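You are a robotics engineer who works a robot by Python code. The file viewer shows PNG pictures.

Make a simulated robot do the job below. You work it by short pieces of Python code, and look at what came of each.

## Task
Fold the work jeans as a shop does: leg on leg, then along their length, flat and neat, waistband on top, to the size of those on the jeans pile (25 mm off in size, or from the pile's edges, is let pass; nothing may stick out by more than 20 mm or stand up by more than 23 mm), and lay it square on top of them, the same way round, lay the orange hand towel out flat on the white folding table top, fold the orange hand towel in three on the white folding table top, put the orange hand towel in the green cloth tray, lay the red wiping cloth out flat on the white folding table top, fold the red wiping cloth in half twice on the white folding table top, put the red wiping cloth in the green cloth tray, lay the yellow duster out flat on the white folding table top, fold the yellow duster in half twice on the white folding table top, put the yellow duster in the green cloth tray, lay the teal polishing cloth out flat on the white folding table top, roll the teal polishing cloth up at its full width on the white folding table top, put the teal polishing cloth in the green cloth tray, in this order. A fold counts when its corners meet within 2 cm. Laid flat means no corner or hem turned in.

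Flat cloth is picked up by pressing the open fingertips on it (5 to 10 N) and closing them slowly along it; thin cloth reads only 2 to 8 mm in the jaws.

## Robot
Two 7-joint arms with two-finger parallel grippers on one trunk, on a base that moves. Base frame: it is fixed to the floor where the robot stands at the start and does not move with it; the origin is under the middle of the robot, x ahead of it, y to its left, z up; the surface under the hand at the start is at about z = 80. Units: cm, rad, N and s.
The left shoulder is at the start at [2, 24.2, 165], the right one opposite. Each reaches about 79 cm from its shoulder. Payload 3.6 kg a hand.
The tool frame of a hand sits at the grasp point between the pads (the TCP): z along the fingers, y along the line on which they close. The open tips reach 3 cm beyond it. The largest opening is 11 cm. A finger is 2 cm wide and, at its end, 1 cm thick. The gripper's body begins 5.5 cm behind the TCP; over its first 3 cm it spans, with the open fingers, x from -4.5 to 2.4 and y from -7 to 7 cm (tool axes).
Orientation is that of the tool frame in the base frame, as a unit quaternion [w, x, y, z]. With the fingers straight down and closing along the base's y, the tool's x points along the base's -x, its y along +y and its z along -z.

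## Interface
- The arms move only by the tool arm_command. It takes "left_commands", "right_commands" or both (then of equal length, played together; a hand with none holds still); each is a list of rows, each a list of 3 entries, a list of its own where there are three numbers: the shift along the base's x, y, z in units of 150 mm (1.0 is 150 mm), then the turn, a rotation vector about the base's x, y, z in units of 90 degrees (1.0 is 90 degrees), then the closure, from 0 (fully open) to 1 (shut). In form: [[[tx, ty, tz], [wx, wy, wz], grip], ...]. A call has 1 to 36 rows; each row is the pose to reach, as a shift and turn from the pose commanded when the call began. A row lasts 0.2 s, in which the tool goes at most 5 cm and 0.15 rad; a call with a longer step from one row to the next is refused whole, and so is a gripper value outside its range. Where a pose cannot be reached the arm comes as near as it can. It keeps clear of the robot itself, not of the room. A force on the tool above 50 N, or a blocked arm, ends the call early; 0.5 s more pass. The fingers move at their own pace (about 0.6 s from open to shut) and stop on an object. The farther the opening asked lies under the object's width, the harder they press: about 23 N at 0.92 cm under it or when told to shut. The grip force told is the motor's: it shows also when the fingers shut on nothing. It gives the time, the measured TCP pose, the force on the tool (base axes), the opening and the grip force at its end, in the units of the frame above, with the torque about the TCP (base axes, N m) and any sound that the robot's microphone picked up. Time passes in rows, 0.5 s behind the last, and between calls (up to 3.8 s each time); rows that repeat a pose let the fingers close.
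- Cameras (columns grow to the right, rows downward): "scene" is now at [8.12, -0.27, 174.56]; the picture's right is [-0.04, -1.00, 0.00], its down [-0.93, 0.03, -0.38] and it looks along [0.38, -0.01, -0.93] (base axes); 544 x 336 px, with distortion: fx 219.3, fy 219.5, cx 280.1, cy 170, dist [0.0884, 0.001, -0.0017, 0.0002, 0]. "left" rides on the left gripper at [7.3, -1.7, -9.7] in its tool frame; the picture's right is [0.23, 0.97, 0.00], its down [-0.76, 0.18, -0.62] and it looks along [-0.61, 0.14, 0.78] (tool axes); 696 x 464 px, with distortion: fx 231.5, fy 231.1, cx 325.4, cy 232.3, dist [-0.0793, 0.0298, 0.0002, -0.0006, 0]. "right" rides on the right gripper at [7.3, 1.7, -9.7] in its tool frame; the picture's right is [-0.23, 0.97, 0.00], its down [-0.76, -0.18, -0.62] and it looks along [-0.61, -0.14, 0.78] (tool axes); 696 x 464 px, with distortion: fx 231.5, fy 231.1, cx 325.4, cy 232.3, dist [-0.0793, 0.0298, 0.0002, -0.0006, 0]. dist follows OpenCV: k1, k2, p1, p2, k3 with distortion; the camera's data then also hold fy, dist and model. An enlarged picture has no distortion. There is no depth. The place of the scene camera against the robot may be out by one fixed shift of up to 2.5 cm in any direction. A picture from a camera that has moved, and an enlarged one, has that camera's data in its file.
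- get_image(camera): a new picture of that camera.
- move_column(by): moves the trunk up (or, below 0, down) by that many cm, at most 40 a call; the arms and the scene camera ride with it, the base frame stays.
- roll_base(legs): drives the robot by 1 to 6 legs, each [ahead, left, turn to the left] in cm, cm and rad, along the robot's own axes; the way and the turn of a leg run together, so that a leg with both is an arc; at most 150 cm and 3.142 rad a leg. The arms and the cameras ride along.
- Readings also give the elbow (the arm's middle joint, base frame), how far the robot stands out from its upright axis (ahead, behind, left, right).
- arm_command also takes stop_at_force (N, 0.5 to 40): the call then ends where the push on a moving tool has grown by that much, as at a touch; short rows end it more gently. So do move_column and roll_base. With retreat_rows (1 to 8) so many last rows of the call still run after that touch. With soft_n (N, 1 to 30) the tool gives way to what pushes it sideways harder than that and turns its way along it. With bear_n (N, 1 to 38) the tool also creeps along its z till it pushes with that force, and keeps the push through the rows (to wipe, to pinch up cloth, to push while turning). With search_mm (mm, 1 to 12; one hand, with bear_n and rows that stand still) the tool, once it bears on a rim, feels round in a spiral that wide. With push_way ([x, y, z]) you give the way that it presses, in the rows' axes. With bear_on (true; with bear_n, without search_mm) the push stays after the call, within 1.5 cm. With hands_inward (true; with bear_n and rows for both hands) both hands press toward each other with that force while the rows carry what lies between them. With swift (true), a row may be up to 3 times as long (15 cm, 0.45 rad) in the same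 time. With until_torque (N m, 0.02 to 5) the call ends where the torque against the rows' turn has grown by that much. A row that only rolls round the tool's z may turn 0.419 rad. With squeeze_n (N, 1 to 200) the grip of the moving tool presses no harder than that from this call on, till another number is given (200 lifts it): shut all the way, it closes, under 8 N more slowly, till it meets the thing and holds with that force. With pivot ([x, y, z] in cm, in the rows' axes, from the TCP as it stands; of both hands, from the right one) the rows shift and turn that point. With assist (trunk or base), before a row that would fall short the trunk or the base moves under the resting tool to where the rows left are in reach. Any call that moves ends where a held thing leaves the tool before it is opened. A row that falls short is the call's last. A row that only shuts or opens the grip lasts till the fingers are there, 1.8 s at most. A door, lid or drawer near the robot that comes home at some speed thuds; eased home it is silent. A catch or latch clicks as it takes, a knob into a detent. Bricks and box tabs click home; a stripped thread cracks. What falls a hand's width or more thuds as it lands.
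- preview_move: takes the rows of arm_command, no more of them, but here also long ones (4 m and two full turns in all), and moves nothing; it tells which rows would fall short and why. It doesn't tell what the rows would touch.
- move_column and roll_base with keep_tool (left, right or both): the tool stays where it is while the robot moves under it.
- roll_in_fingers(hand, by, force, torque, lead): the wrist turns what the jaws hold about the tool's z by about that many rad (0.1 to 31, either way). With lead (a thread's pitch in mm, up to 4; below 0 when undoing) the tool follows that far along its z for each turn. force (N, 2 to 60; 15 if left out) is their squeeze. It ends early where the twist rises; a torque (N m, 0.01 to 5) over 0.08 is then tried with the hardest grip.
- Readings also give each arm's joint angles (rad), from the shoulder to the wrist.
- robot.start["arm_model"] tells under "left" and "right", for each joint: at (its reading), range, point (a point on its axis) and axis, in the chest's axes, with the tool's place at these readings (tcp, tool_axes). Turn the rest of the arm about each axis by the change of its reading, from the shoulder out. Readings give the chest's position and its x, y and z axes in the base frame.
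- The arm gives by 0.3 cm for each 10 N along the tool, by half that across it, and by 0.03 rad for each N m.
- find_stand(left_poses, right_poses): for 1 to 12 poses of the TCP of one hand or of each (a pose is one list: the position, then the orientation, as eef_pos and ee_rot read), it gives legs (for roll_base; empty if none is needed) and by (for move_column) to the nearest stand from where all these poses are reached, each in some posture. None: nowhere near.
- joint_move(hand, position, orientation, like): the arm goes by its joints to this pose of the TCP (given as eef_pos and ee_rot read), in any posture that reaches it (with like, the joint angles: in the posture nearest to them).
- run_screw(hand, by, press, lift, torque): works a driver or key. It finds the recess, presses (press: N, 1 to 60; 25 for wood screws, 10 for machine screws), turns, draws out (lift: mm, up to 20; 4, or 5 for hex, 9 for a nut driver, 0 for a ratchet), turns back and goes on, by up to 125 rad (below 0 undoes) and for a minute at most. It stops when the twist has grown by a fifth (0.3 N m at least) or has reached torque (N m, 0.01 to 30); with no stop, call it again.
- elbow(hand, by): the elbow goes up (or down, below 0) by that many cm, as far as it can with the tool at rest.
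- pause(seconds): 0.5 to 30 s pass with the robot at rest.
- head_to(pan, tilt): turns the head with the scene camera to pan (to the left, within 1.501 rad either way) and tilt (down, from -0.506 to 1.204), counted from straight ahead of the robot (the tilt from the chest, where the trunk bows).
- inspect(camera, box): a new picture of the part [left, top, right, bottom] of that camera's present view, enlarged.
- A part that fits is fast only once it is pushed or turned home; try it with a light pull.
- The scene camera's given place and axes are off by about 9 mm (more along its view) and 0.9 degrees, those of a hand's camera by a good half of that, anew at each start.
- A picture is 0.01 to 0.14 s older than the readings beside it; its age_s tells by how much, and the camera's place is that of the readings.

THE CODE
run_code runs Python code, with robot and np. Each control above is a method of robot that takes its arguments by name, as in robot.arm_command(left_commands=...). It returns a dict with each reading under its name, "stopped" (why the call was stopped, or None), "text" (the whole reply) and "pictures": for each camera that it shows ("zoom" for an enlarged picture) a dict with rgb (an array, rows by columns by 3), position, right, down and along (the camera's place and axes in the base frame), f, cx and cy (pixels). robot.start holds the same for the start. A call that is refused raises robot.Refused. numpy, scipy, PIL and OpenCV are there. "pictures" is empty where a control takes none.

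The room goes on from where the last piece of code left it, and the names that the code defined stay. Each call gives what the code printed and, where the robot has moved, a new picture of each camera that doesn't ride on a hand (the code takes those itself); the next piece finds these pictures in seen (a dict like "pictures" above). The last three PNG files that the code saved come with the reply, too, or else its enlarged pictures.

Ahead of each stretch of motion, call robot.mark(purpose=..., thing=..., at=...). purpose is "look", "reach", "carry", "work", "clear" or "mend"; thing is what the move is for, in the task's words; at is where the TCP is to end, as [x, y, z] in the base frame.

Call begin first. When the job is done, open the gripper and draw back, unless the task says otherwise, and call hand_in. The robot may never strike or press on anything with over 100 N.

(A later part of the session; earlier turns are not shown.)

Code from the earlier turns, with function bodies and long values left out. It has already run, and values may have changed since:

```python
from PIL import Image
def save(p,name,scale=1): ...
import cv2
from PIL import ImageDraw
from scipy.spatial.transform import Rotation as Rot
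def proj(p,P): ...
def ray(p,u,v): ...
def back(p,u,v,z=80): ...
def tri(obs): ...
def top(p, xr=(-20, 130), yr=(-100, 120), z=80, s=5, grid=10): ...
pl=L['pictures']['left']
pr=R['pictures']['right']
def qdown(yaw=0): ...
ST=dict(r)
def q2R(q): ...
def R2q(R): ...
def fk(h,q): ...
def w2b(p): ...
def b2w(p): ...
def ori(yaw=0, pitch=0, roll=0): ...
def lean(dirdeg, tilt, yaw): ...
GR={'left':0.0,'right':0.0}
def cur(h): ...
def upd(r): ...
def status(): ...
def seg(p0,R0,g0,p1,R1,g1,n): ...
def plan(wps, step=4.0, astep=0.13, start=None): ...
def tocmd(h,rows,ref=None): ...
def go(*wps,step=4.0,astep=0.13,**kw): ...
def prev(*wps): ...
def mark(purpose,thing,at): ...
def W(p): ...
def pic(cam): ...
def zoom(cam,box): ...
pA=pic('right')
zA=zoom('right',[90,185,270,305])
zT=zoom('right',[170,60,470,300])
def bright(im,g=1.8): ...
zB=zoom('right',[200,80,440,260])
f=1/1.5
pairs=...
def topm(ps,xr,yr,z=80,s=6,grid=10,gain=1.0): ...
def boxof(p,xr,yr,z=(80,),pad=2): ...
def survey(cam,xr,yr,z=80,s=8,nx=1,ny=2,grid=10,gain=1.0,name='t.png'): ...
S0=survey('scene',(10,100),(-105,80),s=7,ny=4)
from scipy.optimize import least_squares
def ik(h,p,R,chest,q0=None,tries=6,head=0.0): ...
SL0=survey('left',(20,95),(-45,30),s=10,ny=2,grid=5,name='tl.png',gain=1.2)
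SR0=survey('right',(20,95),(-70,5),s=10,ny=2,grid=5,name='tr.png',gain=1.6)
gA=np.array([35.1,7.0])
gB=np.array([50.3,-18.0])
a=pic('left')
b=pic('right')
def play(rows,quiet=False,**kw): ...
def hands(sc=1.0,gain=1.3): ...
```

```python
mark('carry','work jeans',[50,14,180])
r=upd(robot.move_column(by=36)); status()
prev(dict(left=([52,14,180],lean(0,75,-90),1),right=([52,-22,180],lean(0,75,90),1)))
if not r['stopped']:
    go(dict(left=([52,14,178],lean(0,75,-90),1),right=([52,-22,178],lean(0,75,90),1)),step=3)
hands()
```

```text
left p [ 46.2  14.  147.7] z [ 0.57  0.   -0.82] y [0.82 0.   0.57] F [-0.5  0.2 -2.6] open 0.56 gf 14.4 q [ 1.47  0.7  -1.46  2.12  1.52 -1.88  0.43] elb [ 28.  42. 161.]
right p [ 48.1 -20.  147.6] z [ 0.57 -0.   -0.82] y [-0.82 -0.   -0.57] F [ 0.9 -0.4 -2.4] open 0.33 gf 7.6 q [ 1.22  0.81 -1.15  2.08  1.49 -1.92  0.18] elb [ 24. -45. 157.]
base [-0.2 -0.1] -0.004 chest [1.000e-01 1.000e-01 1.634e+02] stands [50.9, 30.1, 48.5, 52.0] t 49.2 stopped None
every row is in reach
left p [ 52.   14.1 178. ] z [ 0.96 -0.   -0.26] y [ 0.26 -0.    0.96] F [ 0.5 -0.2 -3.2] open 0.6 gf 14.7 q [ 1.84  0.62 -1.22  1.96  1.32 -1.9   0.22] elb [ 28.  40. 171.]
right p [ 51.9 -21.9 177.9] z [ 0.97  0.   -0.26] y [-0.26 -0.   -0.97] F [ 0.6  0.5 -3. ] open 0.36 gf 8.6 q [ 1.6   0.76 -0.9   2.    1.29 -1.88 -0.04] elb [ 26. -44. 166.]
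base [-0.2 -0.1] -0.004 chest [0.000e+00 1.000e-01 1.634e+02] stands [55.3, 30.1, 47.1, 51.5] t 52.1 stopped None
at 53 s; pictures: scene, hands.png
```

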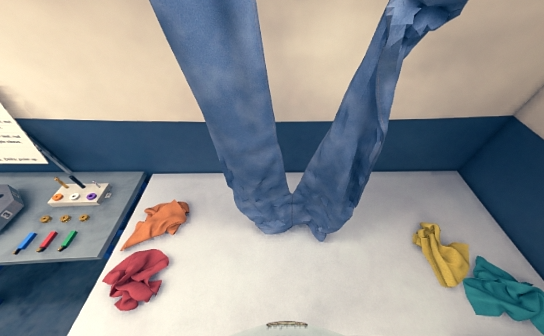

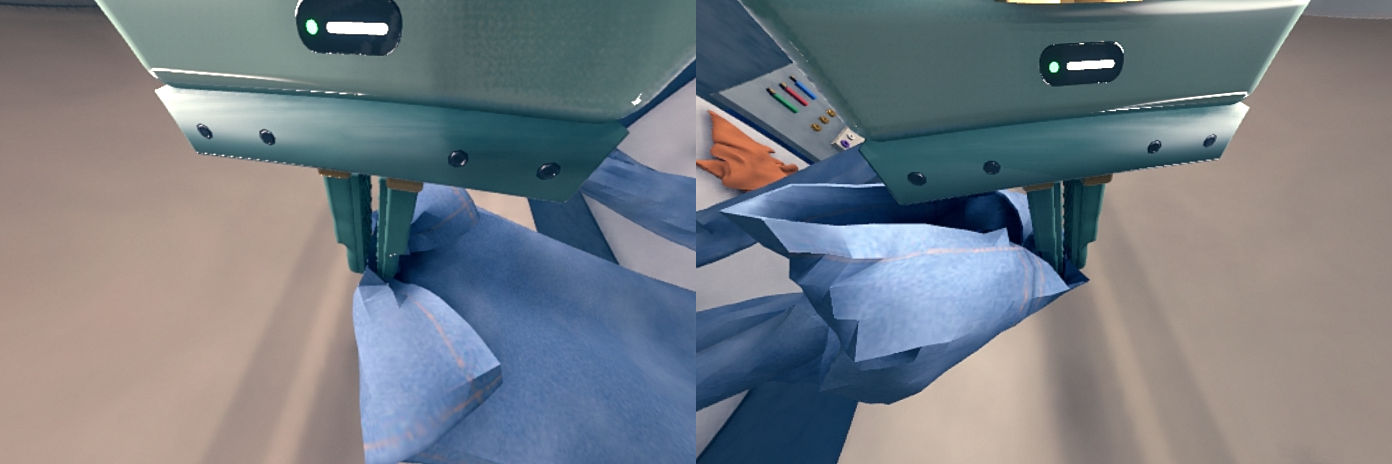

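```python
za=zoom('scene',[140,0,480,250]); save(za,'z1.png',2.2)
zb=zoom('scene',[215,150,375,250]); save(zb,'z2.png',2)
zc=zoom('scene',[330,0,480,130]); save(zc,'z3.png',2)
```

```text
at 58 s; pictures: z1.png, z2.png, z3.png
```

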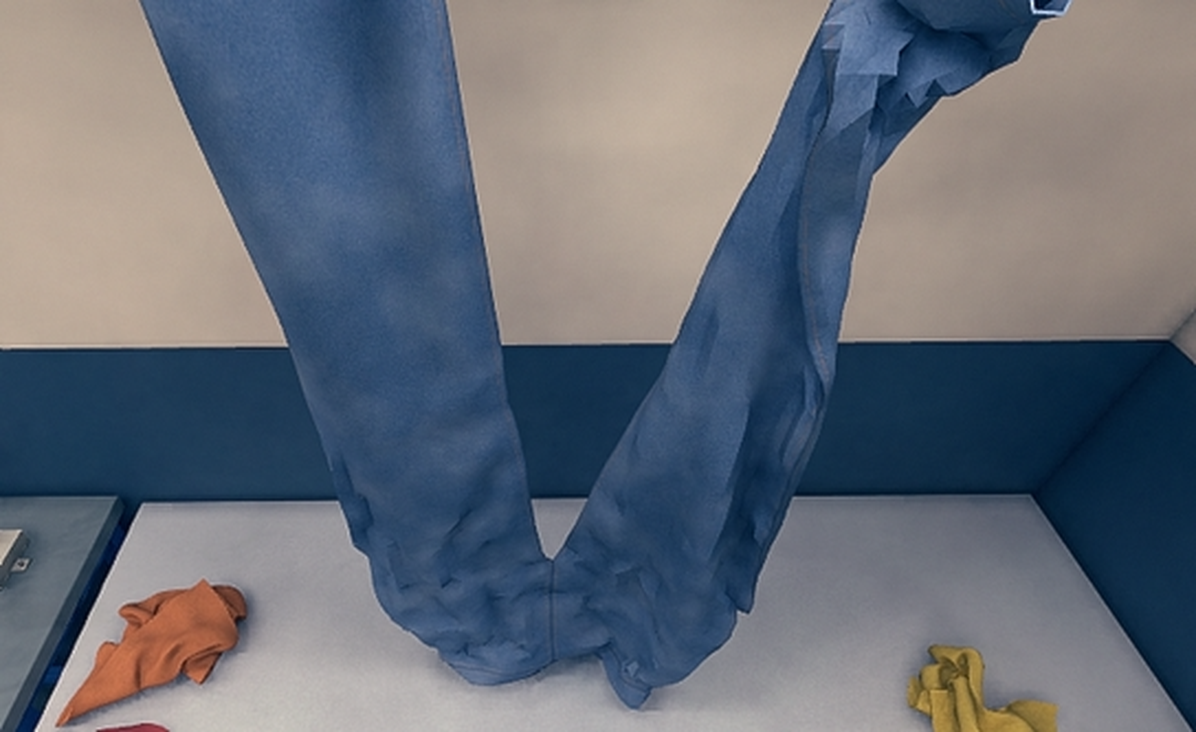

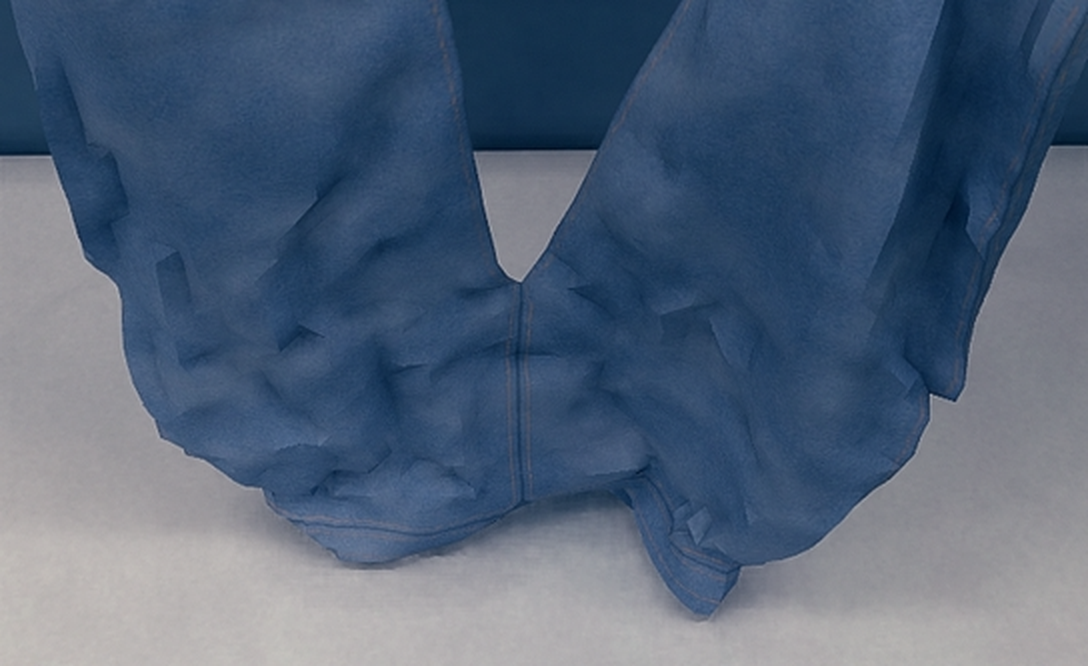

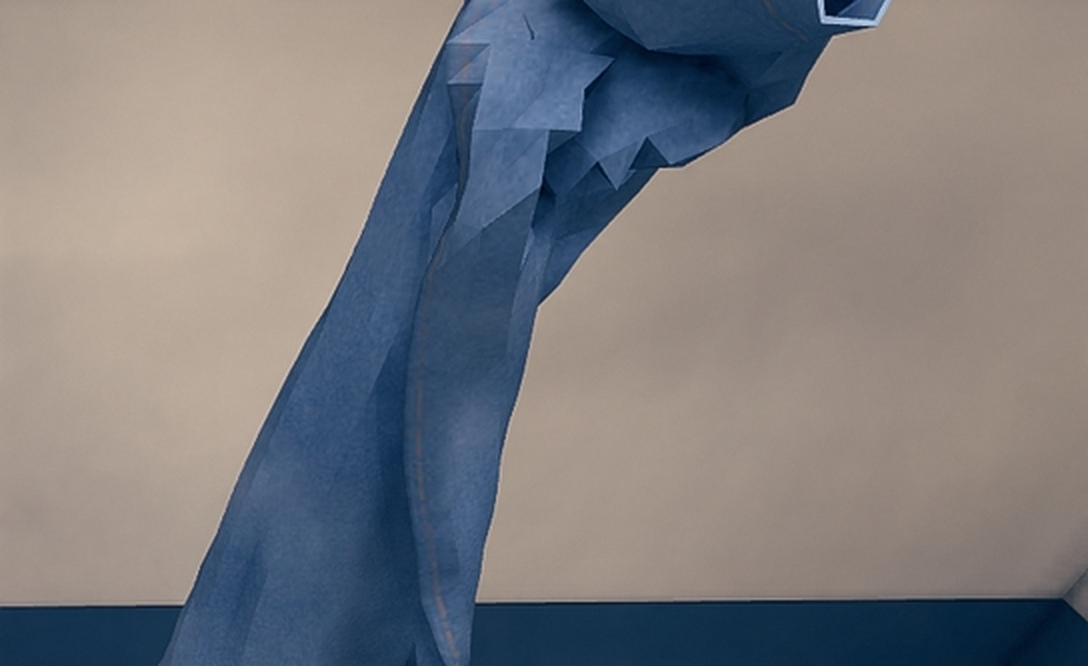

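```python
mark('carry','work jeans',[62,30,88])
w=[dict(left=([38,14,180],None,1),right=([38,-22,180],None,1),step=2.2),
   dict(left=([38,14,176],None,1),right=([38,-22,176],None,1),step=1.5),
   dict(left=([66,16,146],lean(0,60,-90),1),right=([66,-24,146],lean(0,60,90),1),step=3)]
prev(*w)
go(*w)
zb=zoom('scene',[190,150,400,320]); save(zb,'z2.png',2)
```

```text
every row is in reach
left p [ 66.2  15.9 145.7] z [ 0.87  0.01 -0.5 ] y [0.5  0.   0.87] F [ 0.1 -0.5 -1.5] open 0.55 gf 13.6 q [ 1.38  0.53 -1.54  1.46  0.73 -1.16  0.05] elb [ 30.  37. 158.]
right p [ 65.9 -24.2 146. ] z [ 0.87 -0.   -0.5 ] y [-0.5  -0.   -0.87] F [ 0.4  0.2 -2.6] open 0.35 gf 7.6 q [ 1.16  0.67 -1.18  1.49  0.73 -1.1  -0.29] elb [ 26. -42. 154.]
base [-0.2 -0.1] -0.004 chest [  0.3  -0.  163.3] stands [69.4, 30.1, 44.0, 49.0] t 63.1 stopped None
at 63 s; pictures: scene, z2.png
```

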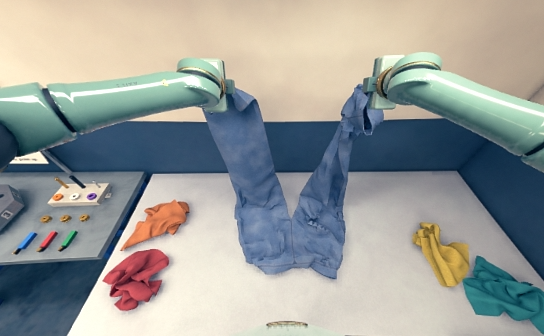

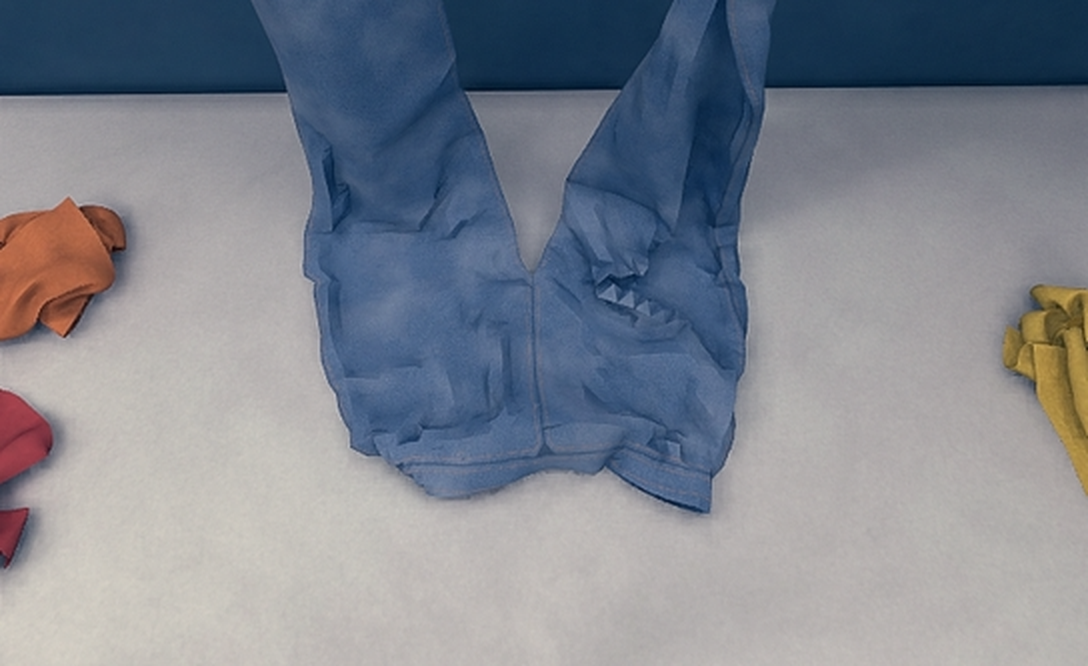

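```python
z1=zoom('scene',[232,225,302,285]); save(z1,'z1.png',2)
z2=zoom('scene',[285,200,365,285]); save(z2,'z2.png',2)
S=survey('scene',(35,85),(-35,30),s=14,ny=2,grid=5)
```

```text
at 67 s; pictures: z1.png, z2.png, t.png
```

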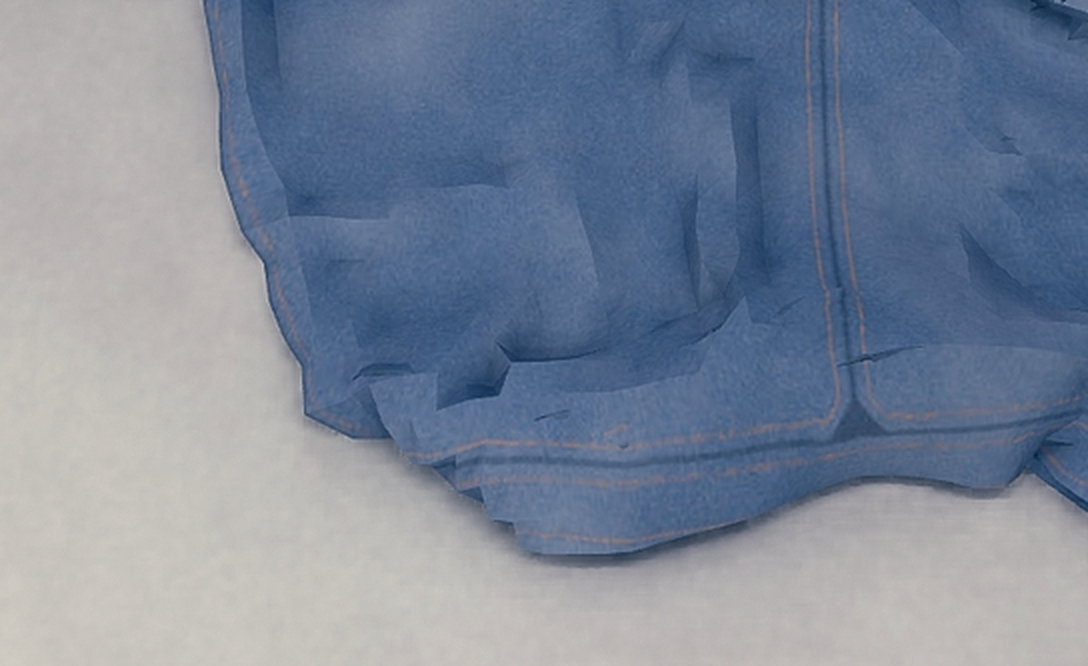

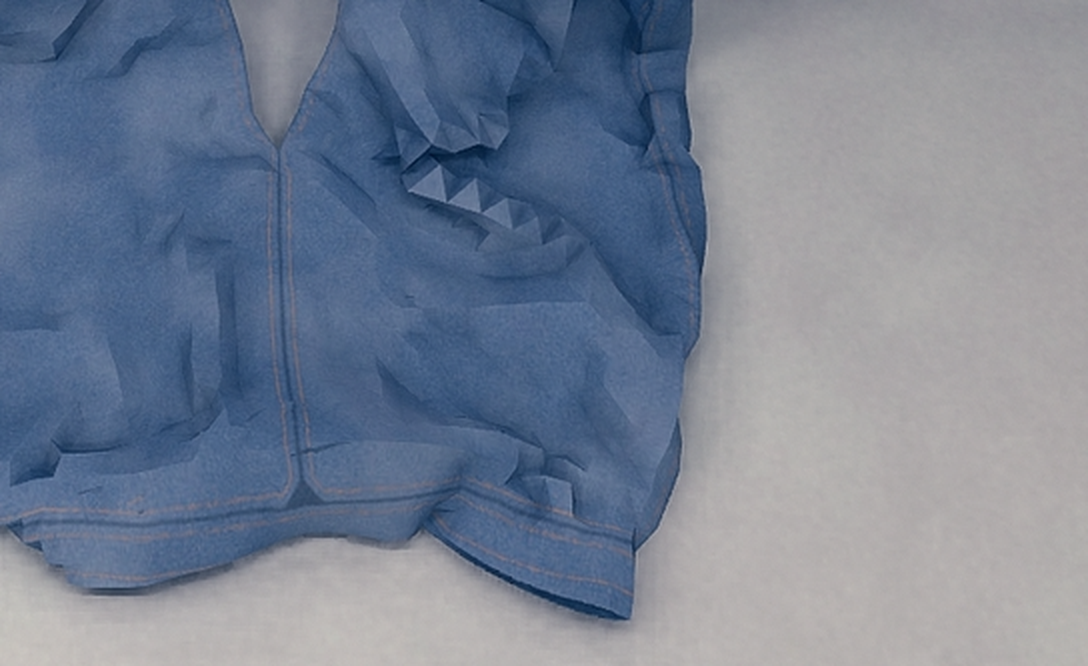

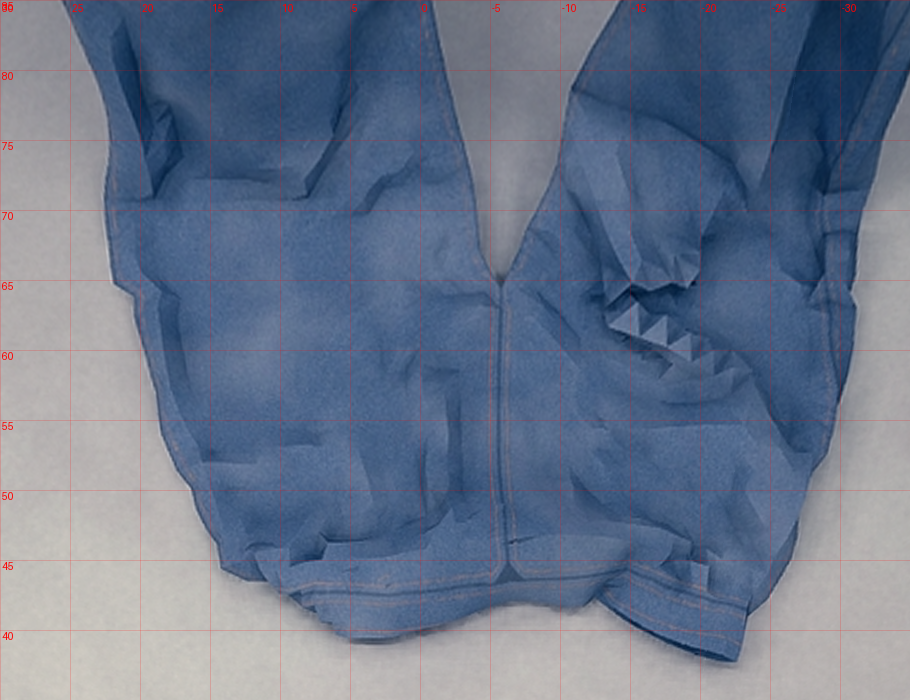

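```python
go(dict(left=([65,27,136],lean(0,50,-90),1),right=([65,-39,136],lean(0,50,90),1),step=3),quiet=True)
r=upd(robot.move_column(by=-36)); status()
w=[dict(left=([63,31,88],lean(0,35,-90),1),right=([63,-45,88],lean(0,35,90),1),step=3)]
prev(*w); go(*w)
mark('clear','work jeans',[48,25,103])
w=[dict(left=(None,None,0.45),right=(None,None,0.45),n=3),dict(left=([57,31,99],lean(0,25,-90),0.45),right=([57,-45,99],lean(0,25,90),0.45)),
   dict(left=([38,25,101],ori(-90),0.45),right=([36,-36,101],ori(90),0.45))]
prev(*w); go(*w)
hands()
```

```text
left p [ 64.7  27.  100.4] z [ 0.77 -0.01 -0.64] y [0.64 0.   0.77] F [-0.6  0.1 -0.8] open 0.52 gf 23.1 q [ 1.07  0.76 -1.18  1.52  0.78 -1.05 -0.34] elb [ 26.  43. 115.]
right p [ 65.  -38.9 100.4] z [ 0.77  0.   -0.64] y [-0.64  0.01 -0.77] F [-1.2  0.2 -1. ] open 0.34 gf 7.3 q [ 0.98  0.88 -1.    1.37  0.96 -0.84 -0.77] elb [ 23. -47. 115.]
base [-0.2 -0.1] -0.004 chest [2.900e+00 1.000e-01 1.278e+02] stands [68.3, 30.1, 51.1, 54.0] t 74.5 stopped None
every row is in reach
left p [63.  31.1 88. ] z [ 0.57 -0.   -0.82] y [ 0.82 -0.    0.57] F [ 0.6 -0.1 -0.6] open 0.5 gf 23.3 q [ 1.01  0.67 -1.26  1.17  1.   -0.9  -0.65] elb [ 27.  42. 113.]
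right p [ 63.1 -45.1  87.8] z [ 0.57 -0.   -0.82] y [-0.82 -0.   -0.57] F [0.7 0.1 0.9] open 0.34 gf 7.6 q [ 0.97  0.73 -1.06  0.83  1.35 -0.76 -1.33] elb [ 25. -43. 113.]
base [-0.2 -0.1] -0.004 chest [2.900e+00 1.000e-01 1.278e+02] stands [66.1, 30.1, 48.6, 54.9] t 76.9 stopped None
every row is in reach
left p [ 37.8  24.9 100.8] z [-0.01  0.01 -1.  ] y [ 1.   -0.   -0.01] F [-0.7 -0.6 -0.4] open 6.02 gf 0.0 q [ 1.26  1.02 -1.39  2.14  1.94 -1.9   0.14] elb [ 23.  49. 121.]
right p [ 35.7 -36.  101. ] z [ 0. -0. -1.] y [-1. -0. -0.] F [-0.2  0.6  0.2] open 6.05 gf 0.1 q [ 1.05  1.34 -1.17  2.14  1.92 -1.79 -0.24] elb [ 13. -54. 123.]
base [-0.2 -0.1] -0.004 chest [2.900e+00 1.000e-01 1.278e+02] stands [43.4, 30.1, 56.0, 60.9] t 81.0 stopped None
at 81 s; pictures: scene, hands.png
```

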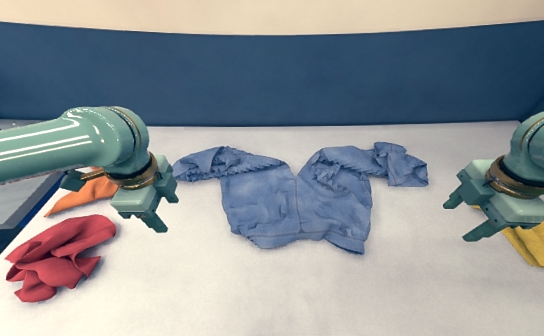

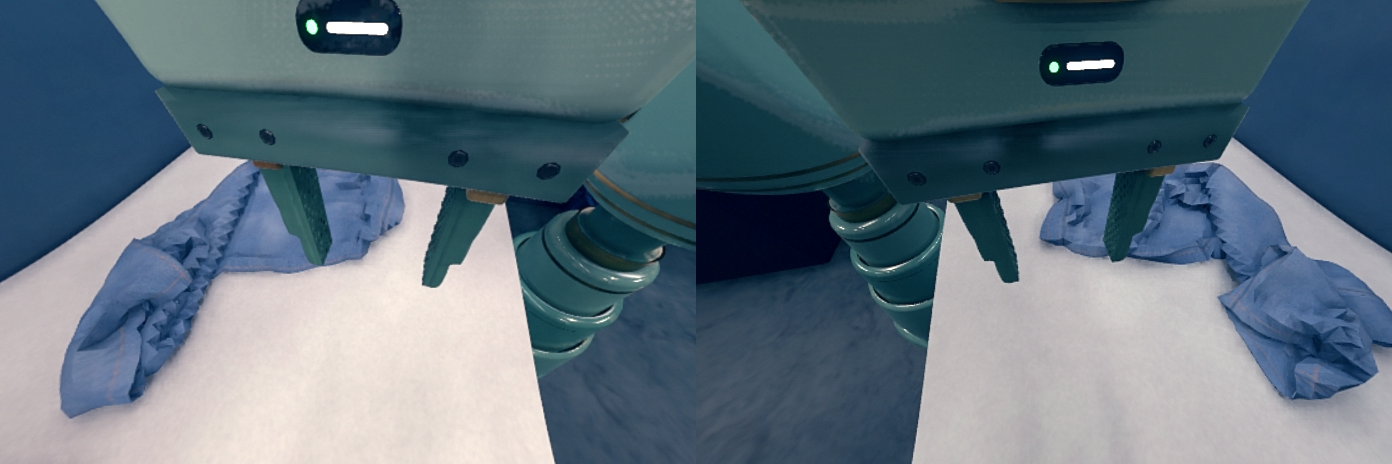

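```python
S=survey('scene',(30,85),(-60,45),s=11,ny=3,grid=5)
a=pic('left'); b=pic('right')
zl=zoom('left',boxof(a,(35,50),(0,16),(80,84),pad=15)); zr=zoom('right',boxof(b,(33,48),(-28,-12),(80,84),pad=15))
def up(p,sc=1.5,g=1.3): 
    im=Image.fromarray(p['rgb']); return bright(im.resize((int(im.width*sc),int(im.height*sc)),Image.LANCZOS),g)
up(zl).save('z1.png'); up(zr).save('z2.png')
print(a['position'],b['position'])
for (u,v) in [(696-592,464-178),(696-640,464-215),(696-694,464-248),(696-540,464-228),(696-520,464-240),(696-575,464-210)]:
    print('L',np.round(back(a,u,v,80),1), np.round(a['position']+ray(a,u,v)*(0-a['position'][1])/ray(a,u,v)[1],1))
```

```text
[ 36.41331048  32.11811514 110.7       ] [ 33.92055057 -43.18262555 110.68      ]
L [ -2.4 -17.2  80. ] [11.1  0.  90.7]
L [-7.1 -6.9 80. ] [ 0.6  0.  85.5]
L [-11.3  -0.2  80. ] [-10.9   0.   80.2]
L [12.6  1.  80. ] [11.9  0.  79. ]
L [16.7  4.6 80. ] [13.4  0.  74.8]
L [ 4.7 -5.5 80. ] [ 9.3  0.  84.5]
at 81 s; pictures: t.png, z1.png, z2.png
```

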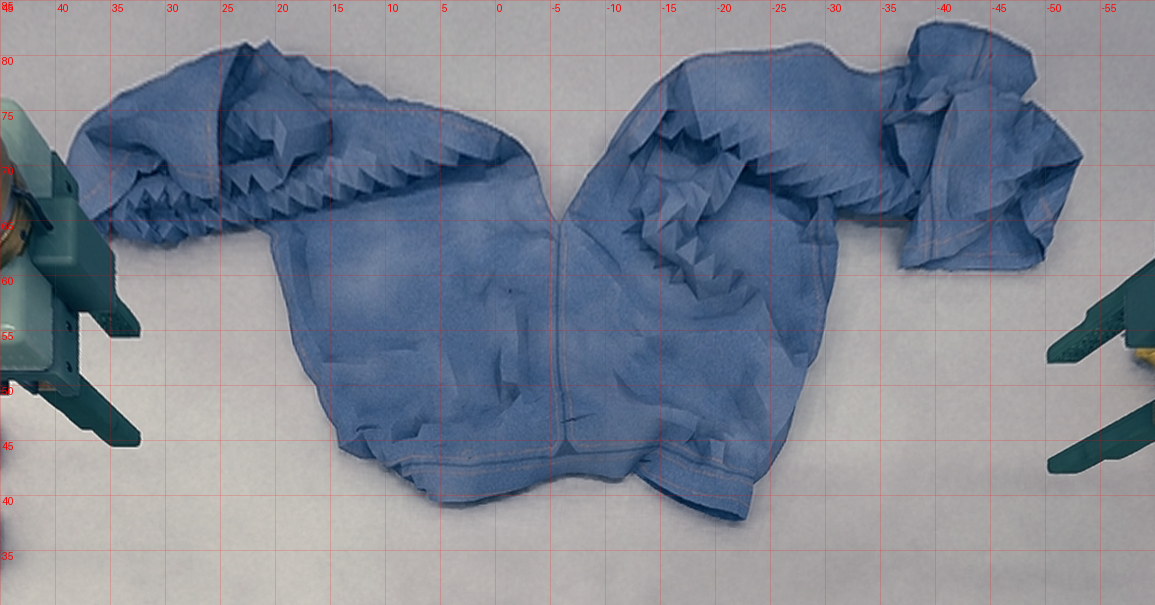

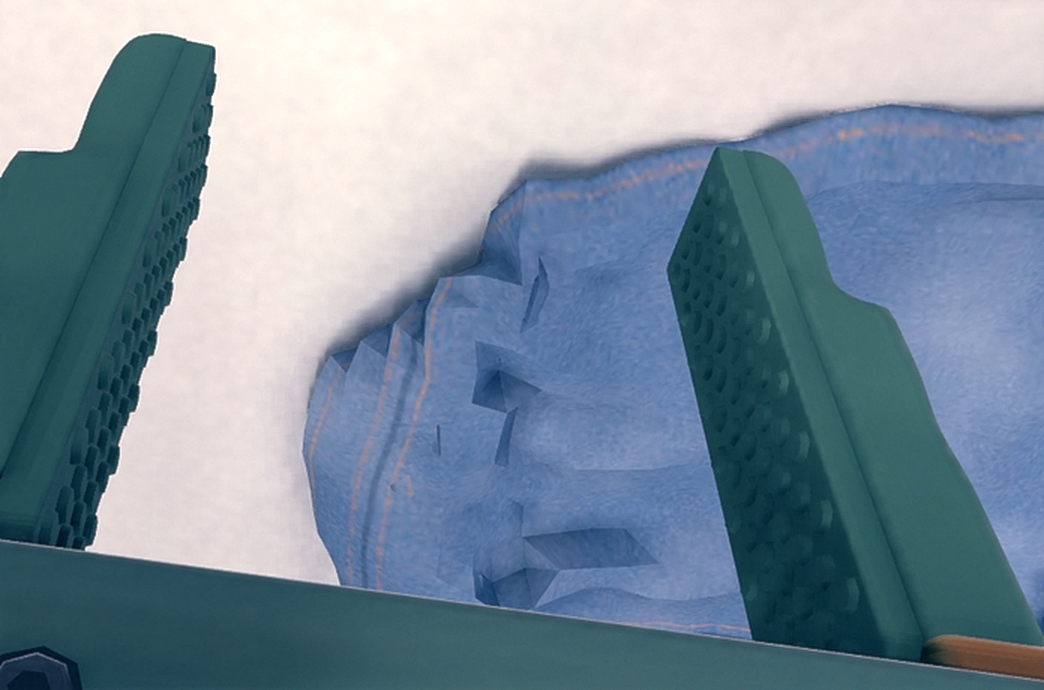

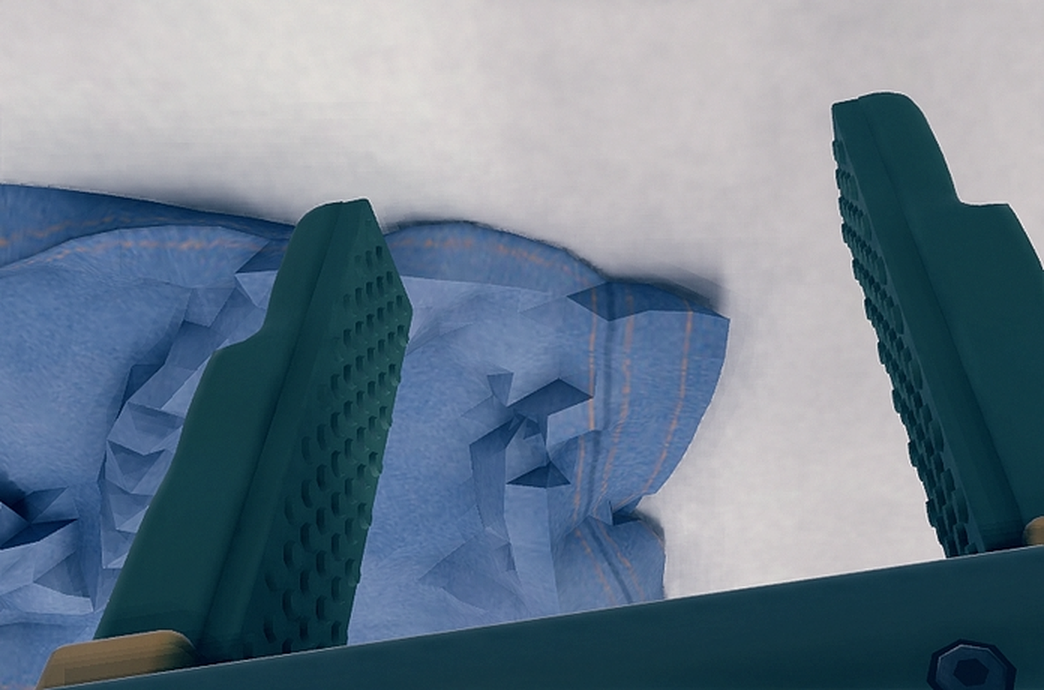

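```python
S1=survey('scene',(18,92),(-100,70),s=6,ny=5,nx=2,grid=10,name='t.png')
SL1=survey('left',(20,90),(-25,40),s=6,nx=2,ny=2,name='tl.png'); SR1=survey('right',(20,90),(-55,15),s=6,nx=2,ny=2,name='tr.png')
p=pic('scene'); TIPS=[]
ims=[]
for h in('left','right'):
    P,R=cur(h); o=ST[h+'_opening']/2
    c=proj(p,P+R.apply([0,0,3])); z=zoom('scene',[c[0]-45,c[1]-28,c[0]+45,c[1]+28]); im=Image.fromarray(z['rgb']).resize((z['rgb'].shape[1]*2,z['rgb'].shape[0]*2),Image.LANCZOS); d=ImageDraw.Draw(im)
    for sy in(-1,1):
        pts=[(proj(z,P+R.apply([x,sy*(o+y),3]))+.5)*2 for x,y in[(-1,0),(1,0),(1,1),(-1,1),(-1,0)]]; d.line([tuple(q) for q in pts],fill=(255,0,0))
    ims.append(np.asarray(im)); TIPS.append((z,P,R,o))
Image.fromarray(np.vstack(ims)).save('z1.png')
```

```text
at 81 s; pictures: tl.png, tr.png, z1.png
```

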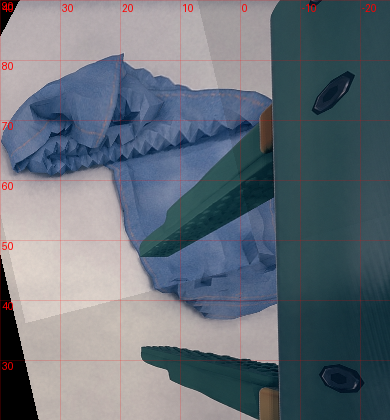

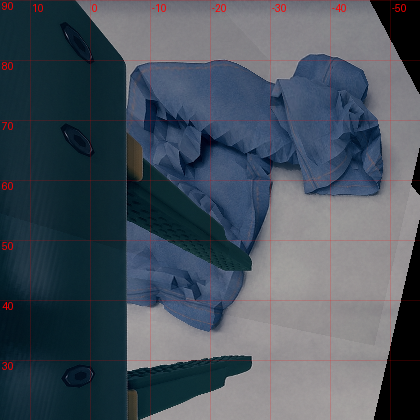

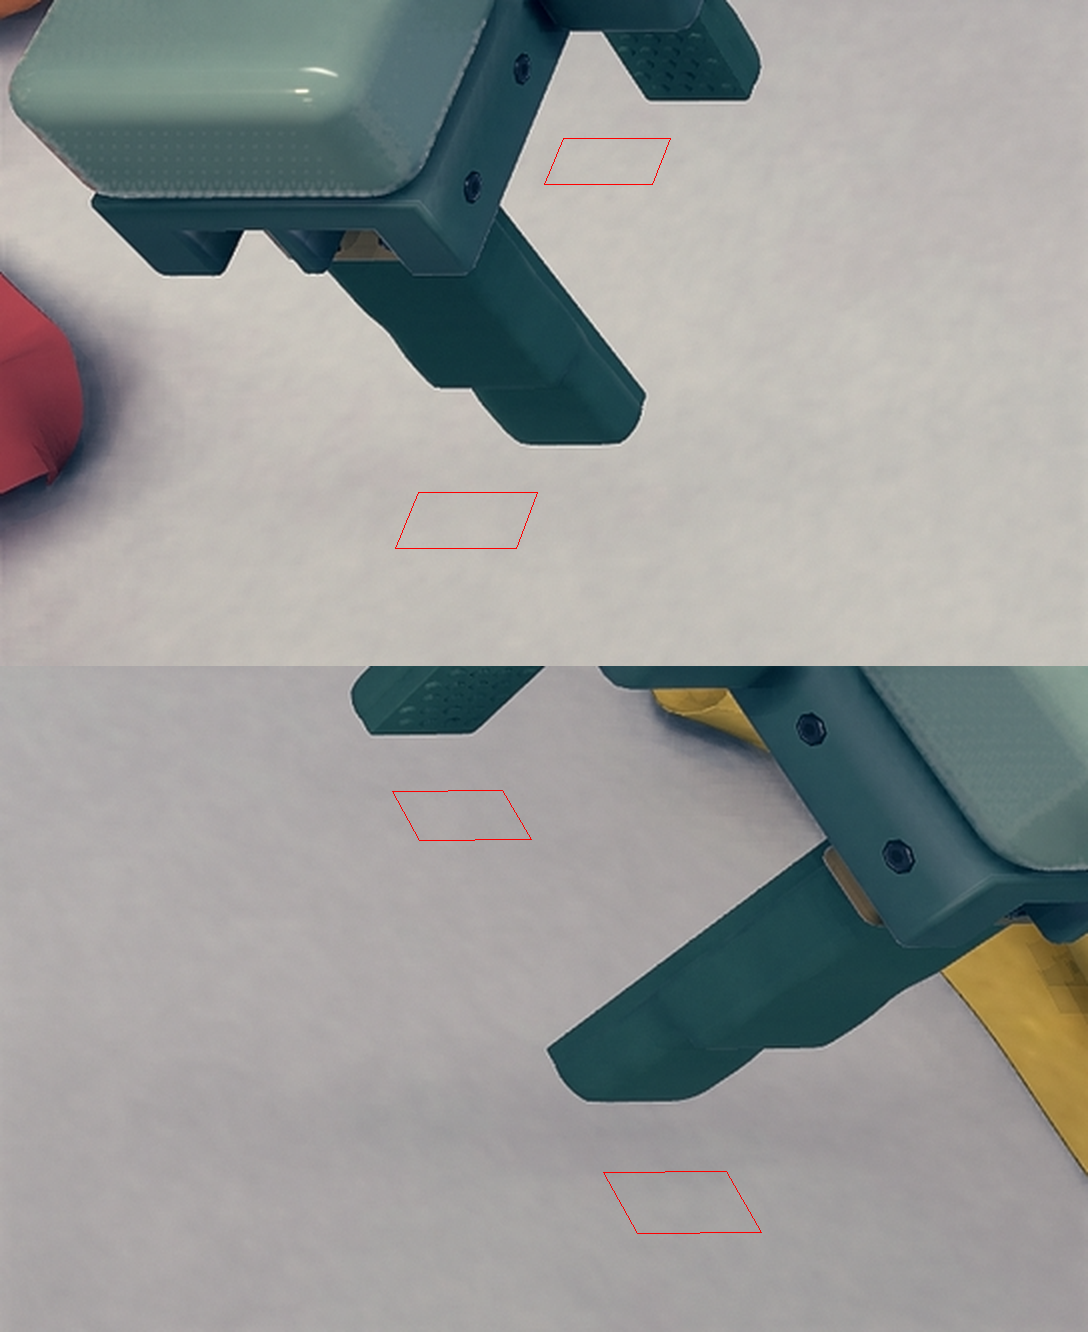

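```python
sift=cv2.SIFT_create(contrastThreshold=0.015); clahe=cv2.createCLAHE(2.5,(6,6))
def feats(p,xr,yr,s=9,z=81):
    xs=np.arange(xr[1],xr[0],-1/s); ys=np.arange(yr[1],yr[0],-1/s); X,Y=np.meshgrid(xs,ys,indexing='ij')
    uv=proj(p,np.stack([X,Y,np.full_like(X,z)],-1)).astype(np.float32); H,Wd=p['rgb'].shape[:2]
    m=((uv[...,0]>=4)&(uv[...,0]<Wd-5)&(uv[...,1]>=4)&(uv[...,1]<H-5)).astype(np.uint8)
    g=cv2.remap(cv2.cvtColor(np.asarray(p['rgb']).astype(np.uint8),cv2.COLOR_RGB2GRAY),uv[...,0],uv[...,1],cv2.INTER_CUBIC,borderMode=cv2.BORDER_REPLICATE)
    g=cv2.GaussianBlur(g,(0,0),1.0)
    k,d=sift.detectAndCompute(g,m)
    if not k: return None
    xy=np.array([[xr[1]-q.pt[1]/s,yr[1]-q.pt[0]/s,z] for q in k]); return xy,d,proj(p,xy)
def match(A,B):
    out=[]
    for ca,pa,fa in A:
        for cb,pb,fb in B:
            if fa is None or fb is None or len(fa[0])<3 or len(fb[0])<3: continue
            D=np.linalg.norm(fa[1][:,None]-fb[1][None],axis=2); G=np.linalg.norm(fa[0][:,None]-fb[0][None],axis=2)
            for i in range(len(D)):
                o=np.argsort(D[i])
                if D[i,o[0]]<0.7*D[i,o[1]] and D[i,o[0]]<260 and G[i,o[0]]<6: out.append(((ca,pa,fa[2][i]),(cb,pb,fb[2][o[0]])))
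    return out
def FS(c,ps,xr=(20,92),yr=(-98,70)): return [(c,p,feats(p,xr,yr)) for p in ps]
F_S0=FS('scene',S0[1:]); F_L0=FS('left',SL0[1:]+[W(pl)]); F_R0=FS('right',SR0[1:]+[W(pr)])
F_S1=FS('scene',S1[1:]); F_L1=FS('left',SL1[1:]); F_R1=FS('right',SR1[1:]); F_A=FS('right',[pA,zT])
M=[]
for nm,A,B in[('s0l0',F_S0,F_L0),('s0r0',F_S0,F_R0),('l0r0',F_L0,F_R0),('s1l1',F_S1,F_L1),('s1r1',F_S1,F_R1),('l1r1',F_L1,F_R1),('s0s1',F_S0,F_S1),('s1A',F_S1,F_A),('r0A',F_R0,F_A),('s1r0',F_S1,F_R0)]:
    m=match(A,B); print(nm,len(m)); M+=m
```

```text
s0l0 285
s0r0 332
l0r0 58
s1l1 65
s1r1 25
l1r1 0
s0s1 55
s1A 1
r0A 35
s1r0 11
at 81 s; pictures: none, as the robot has not moved
```

```python
CI={'scene':0,'left':1,'right':2}
def corr(p,c,x):
    e=x[6*CI[c]:6*CI[c]+6]; B=np.array([p['right'],p['down'],p['along']]).T
    B2=B@Rot.from_rotvec(e[3:]*0.01).as_matrix(); q=dict(p)
    q['position']=p['position']+B@e[:3]; q['right'],q['down'],q['along']=B2.T
    return q
def pack(o):
    c,p,uv=o; B=np.array([p['right'],p['down'],p['along']]).T
    return CI[c],B,np.array(p['position']),B.T@ray(p,*uv)
def arrs(os_):
    P=[pack(o) for o in os_]; return tuple(np.array([p[i] for p in P]) for i in range(4))
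def rays(A,x):
    ci,B,pos,d=A; e=x[:18].reshape(3,6); Rm=Rot.from_rotvec(e[:,3:]*0.01).as_matrix()
    return pos+np.einsum('nij,nj->ni',B,e[ci,:3]), np.einsum('nij,njk,nk->ni',B,Rm[ci],d)
MA=arrs([m[0] for m in M]); MB=arrs([m[1] for m in M])
zl_,Pl,Rl,ol=TIPS[0]; zr_,Pr,Rr,orr=TIPS[1]
anch=[(('scene',zl_,np.array([698.5,99])/2-.25),Pl+Rl.apply([0,ol,3])),(('scene',zl_,np.array([646,397])/2-.25),Pl+Rl.apply([-.97,-ol,3])),
      (('scene',zr_,np.array([423,67.5])/2-.25),Pr+Rr.apply([0,-orr,3])),(('scene',zr_,np.array([547,383])/2-.25),Pr+Rr.apply([-.97,orr,3]))]
# flat points (hem A corners) at z=80.5
def pix(p,P): return proj(p,np.array(P,float))
flat=[[('left',SL0[0],pix(SL0[0],[34.4,16.7,80])),('scene',S0[0],pix(S0[0],[36.5,16.4,80]))]]
def res(x,full=False):
    o1,d1=rays(MA,x); o2,d2=rays(MB,x); n=np.cross(d1,d2); nn=np.linalg.norm(n,axis=1)
    r=((o2-o1)*n).sum(1)/nn
    AA=arrs_anch; o,d=rays(AA,x); ra=np.cross(AP-o,d).ravel()
    t1=(np.cross(o2-o1,d2)*n).sum(1)/nn**2; X=o1+d1*t1[:,None]
    if full: return r,ra,X
    pr_=x/np.array([1.5,1.5,1.5,1,1,1]+[.3,.3,.3,.5,.5,.5]*2)
    rz=(X[FLAT,2]-80.55)/0.25*0.5 if FLAT is not None else []
    return np.r_[r/0.15,ra/0.05,pr_,rz]
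arrs_anch=arrs([a[0] for a in anch]); AP=np.array([a[1] for a in anch]); FLAT=None
x=least_squares(res,np.zeros(18),loss='cauchy').x
r_,ra,X=res(x,True); print(np.round(x.reshape(3,6),2)); print(np.median(abs(r_)),np.round(ra,2))
# matches on the flat leg A in state 0
n0=285+332+58
legA=(np.arange(len(X))<n0)&(X[:,0]<52)&(X[:,0]>36)&(X[:,1]>-4)&(X[:,1]<9)&(abs(r_)<.3); print(legA.sum(),np.round(np.percentile(X[legA,2],[10,50,90]),2))
tab=(abs(r_)<.2)&(X[:,2]<81); print(np.round(np.percentile(X[tab,2],[5,25,50,75]),2))
```

```text
[[-1.33  0.94 -1.98 -0.35  1.    0.6 ]
 [ 0.18 -0.14  0.15 -0.34  0.03  1.32]
 [-0.12  0.06 -1.1  -0.16 -0.12 -0.13]]
0.08130655019003256 [-0.02 -0.31 -0.18  0.   -0.15 -0.08 -0.01 -0.11  0.09  0.03  0.01  0.01]
31 [80.04 80.66 80.81]
[79.19 80.02 80.4  80.7 ]
at 81 s; pictures: none, as the robot has not moved
```

```python
FLAT=np.where(legA&(X[:,2]>80.2)&(X[:,2]<81.1))[0]
def res2(x):
    r,ra,X=res(x,True); r=r/0.15; r=np.sign(r)*np.sqrt(np.log1p(r*r))*0.5
    return np.r_[r,ra/0.08,x/np.array([1.5,1.5,1.5,1,1,1]+[.25,.25,.35,.5,.5,.5]*2),(X[FLAT,2]-80.65)/0.4]
XC=least_squares(res2,x).x
r_,ra,X=res(XC,True); print(np.round(XC.reshape(3,6),2)); print(np.median(abs(r_)),np.round(ra,2),np.round(np.median(X[FLAT,2]),2))
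def rawpic(cam): return W(robot.get_image(camera=cam)['pictures'][cam])
def pic(cam): return corr(rawpic(cam),cam,XC)
def zoom(cam,box): return corr(W(robot.inspect(camera=cam,box=[int(b) for b in box])['pictures']['zoom']),cam,XC)
topm([corr(p,'scene',XC) for p in S0],(10,100),(-105,80),s=6).save('t0.png')
S=survey('scene',(10,100),(-105,80),s=6,ny=4)
zB_c=corr(zB,'right',XC); zA_c=corr(zA,'right',XC)
for k,(a_,b_) in pairs.items():
    X_,e=tri([(zA_c,a_[0]*f,a_[1]*f),(zB_c,b_[0]*f,b_[1]*f)]); print(k,np.round(X_,1),np.round(e,2))
```

```text
[[-1.31  1.09 -2.01 -0.33  0.92  0.39]
 [ 0.17 -0.24  0.22 -0.17  0.08  1.05]
 [-0.16  0.03 -1.01 -0.08 -0.02 -0.28]]
0.08894793848221946 [-0.05 -0.14 -0.11 -0.04  0.02 -0.01  0.01 -0.07  0.06  0.04  0.05 -0.02] 80.63
top front -u [-70.3 -59.7  84.8] [0.04 0.04]
top notch corner [-47.  -59.5  84.4] [0.16 0.16]
leg corner [-45.5 -59.9  84.3] [0.06 0.06]
low leg corner [-44.2 -59.8  81.3] [0.07 0.07]
low front -u [-68.8 -58.5  82.4] [0.08 0.08]
side table corner [-72.7 -54.3  80.2] [0.02 0.02]
notch [-43.9 -69.7  84.4] [0.1 0.1]
at 81 s; pictures: t0.png, t.png
```

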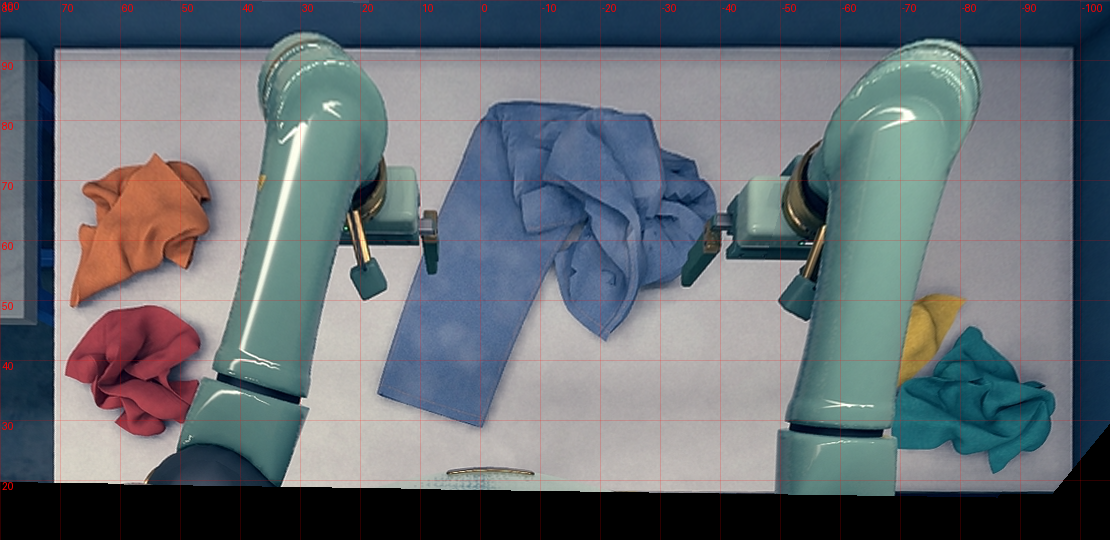

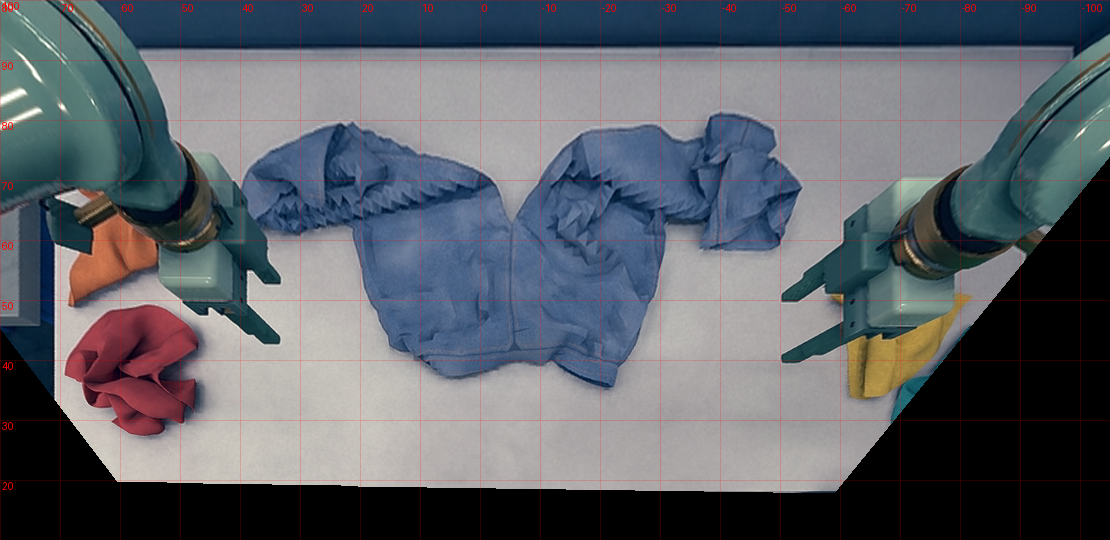

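```python
def G(o): return 1-o/11
def pinch(hs,force=8,n=7,settle=5,**kw):
    go({**{h:() for h in hs},'n':settle},{**{h:(None,None,1) for h in hs},'n':n},{**{h:() for h in hs},'n':2},bear_n=force,**kw)
mark('reach','work jeans',[39.8,3,83])
go(dict(left=([39.8,3,88],ori(-90),G(6)),right=([39.9,-21,88],ori(70),G(6))),dict(left=([39.8,3,84.3],None,None),right=([39.9,-21,84.3],None,None),step=1.8),quiet=True)
pinch(['left','right'])
hands()
```

```text
left p [39.9  2.9 83.4] z [ 0.01 -0.   -1.  ] y [ 1.   -0.    0.01] F [2.4 0.6 8.5] open 1.15 gf 21.2 q [ 1.01  0.27 -1.54  1.51  1.45 -1.67  0.22] elb [ 30.  29. 109.]
right p [ 40.3 -21.   83.4] z [ 0.   -0.01 -1.  ] y [-0.94  0.35 -0.  ] F [ 0.1 -1.2  7.6] open 0.63 gf 17.7 q [ 0.9   0.73 -1.38  1.72  1.44 -1.61  0.27] elb [ 23. -43. 110.]
base [-0.2 -0.1] -0.004 chest [ 2.900e+00 -1.000e-01  1.276e+02] stands [46.4, 30.1, 35.6, 49.8] t 88.0 stopped None
at 88 s; pictures: scene, hands.png
```

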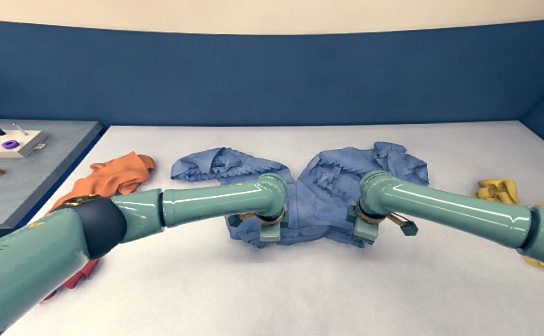

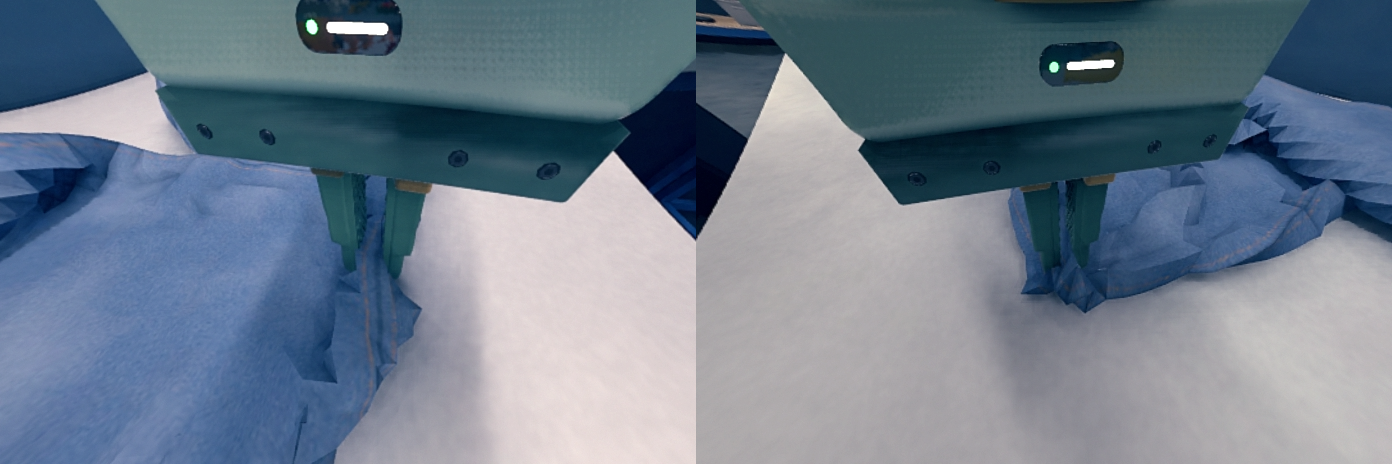

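```python
mark('work','work jeans',[42,4,105])
go(dict(left=([42,4,105],lean(0,15,-90),1),right=([42,-21,105],lean(0,15,90),1)),step=3)
hands()
p=pic('scene'); z=zoom('scene',boxof(p,(38,50),(-28,20),(85,106),pad=5)); up(z,2,1.1).save('z1.png')
```

```text
left p [ 42.1   4.2 104.7] z [ 0.25 -0.01 -0.97] y [0.97 0.01 0.25] F [-0.5 -0.4 -1. ] open 1.13 gf 20.6 q [ 1.46  0.39 -1.5   1.97  1.82 -2.    0.65] elb [ 35.  33. 122.]
right p [ 42.1 -20.8 105. ] z [ 0.26  0.   -0.97] y [-0.97 -0.   -0.26] F [ 0.5 -0.2 -0.9] open 0.6 gf 17.7 q [ 1.29  0.9  -1.29  2.19  1.78 -1.95  0.29] elb [ 25. -47. 120.]
base [-0.2 -0.1] -0.004 chest [  3.   -0.  127.6] stands [46.2, 30.1, 38.8, 53.7] t 90.1 stopped None
at 91 s; pictures: scene, hands.png, z1.png
```

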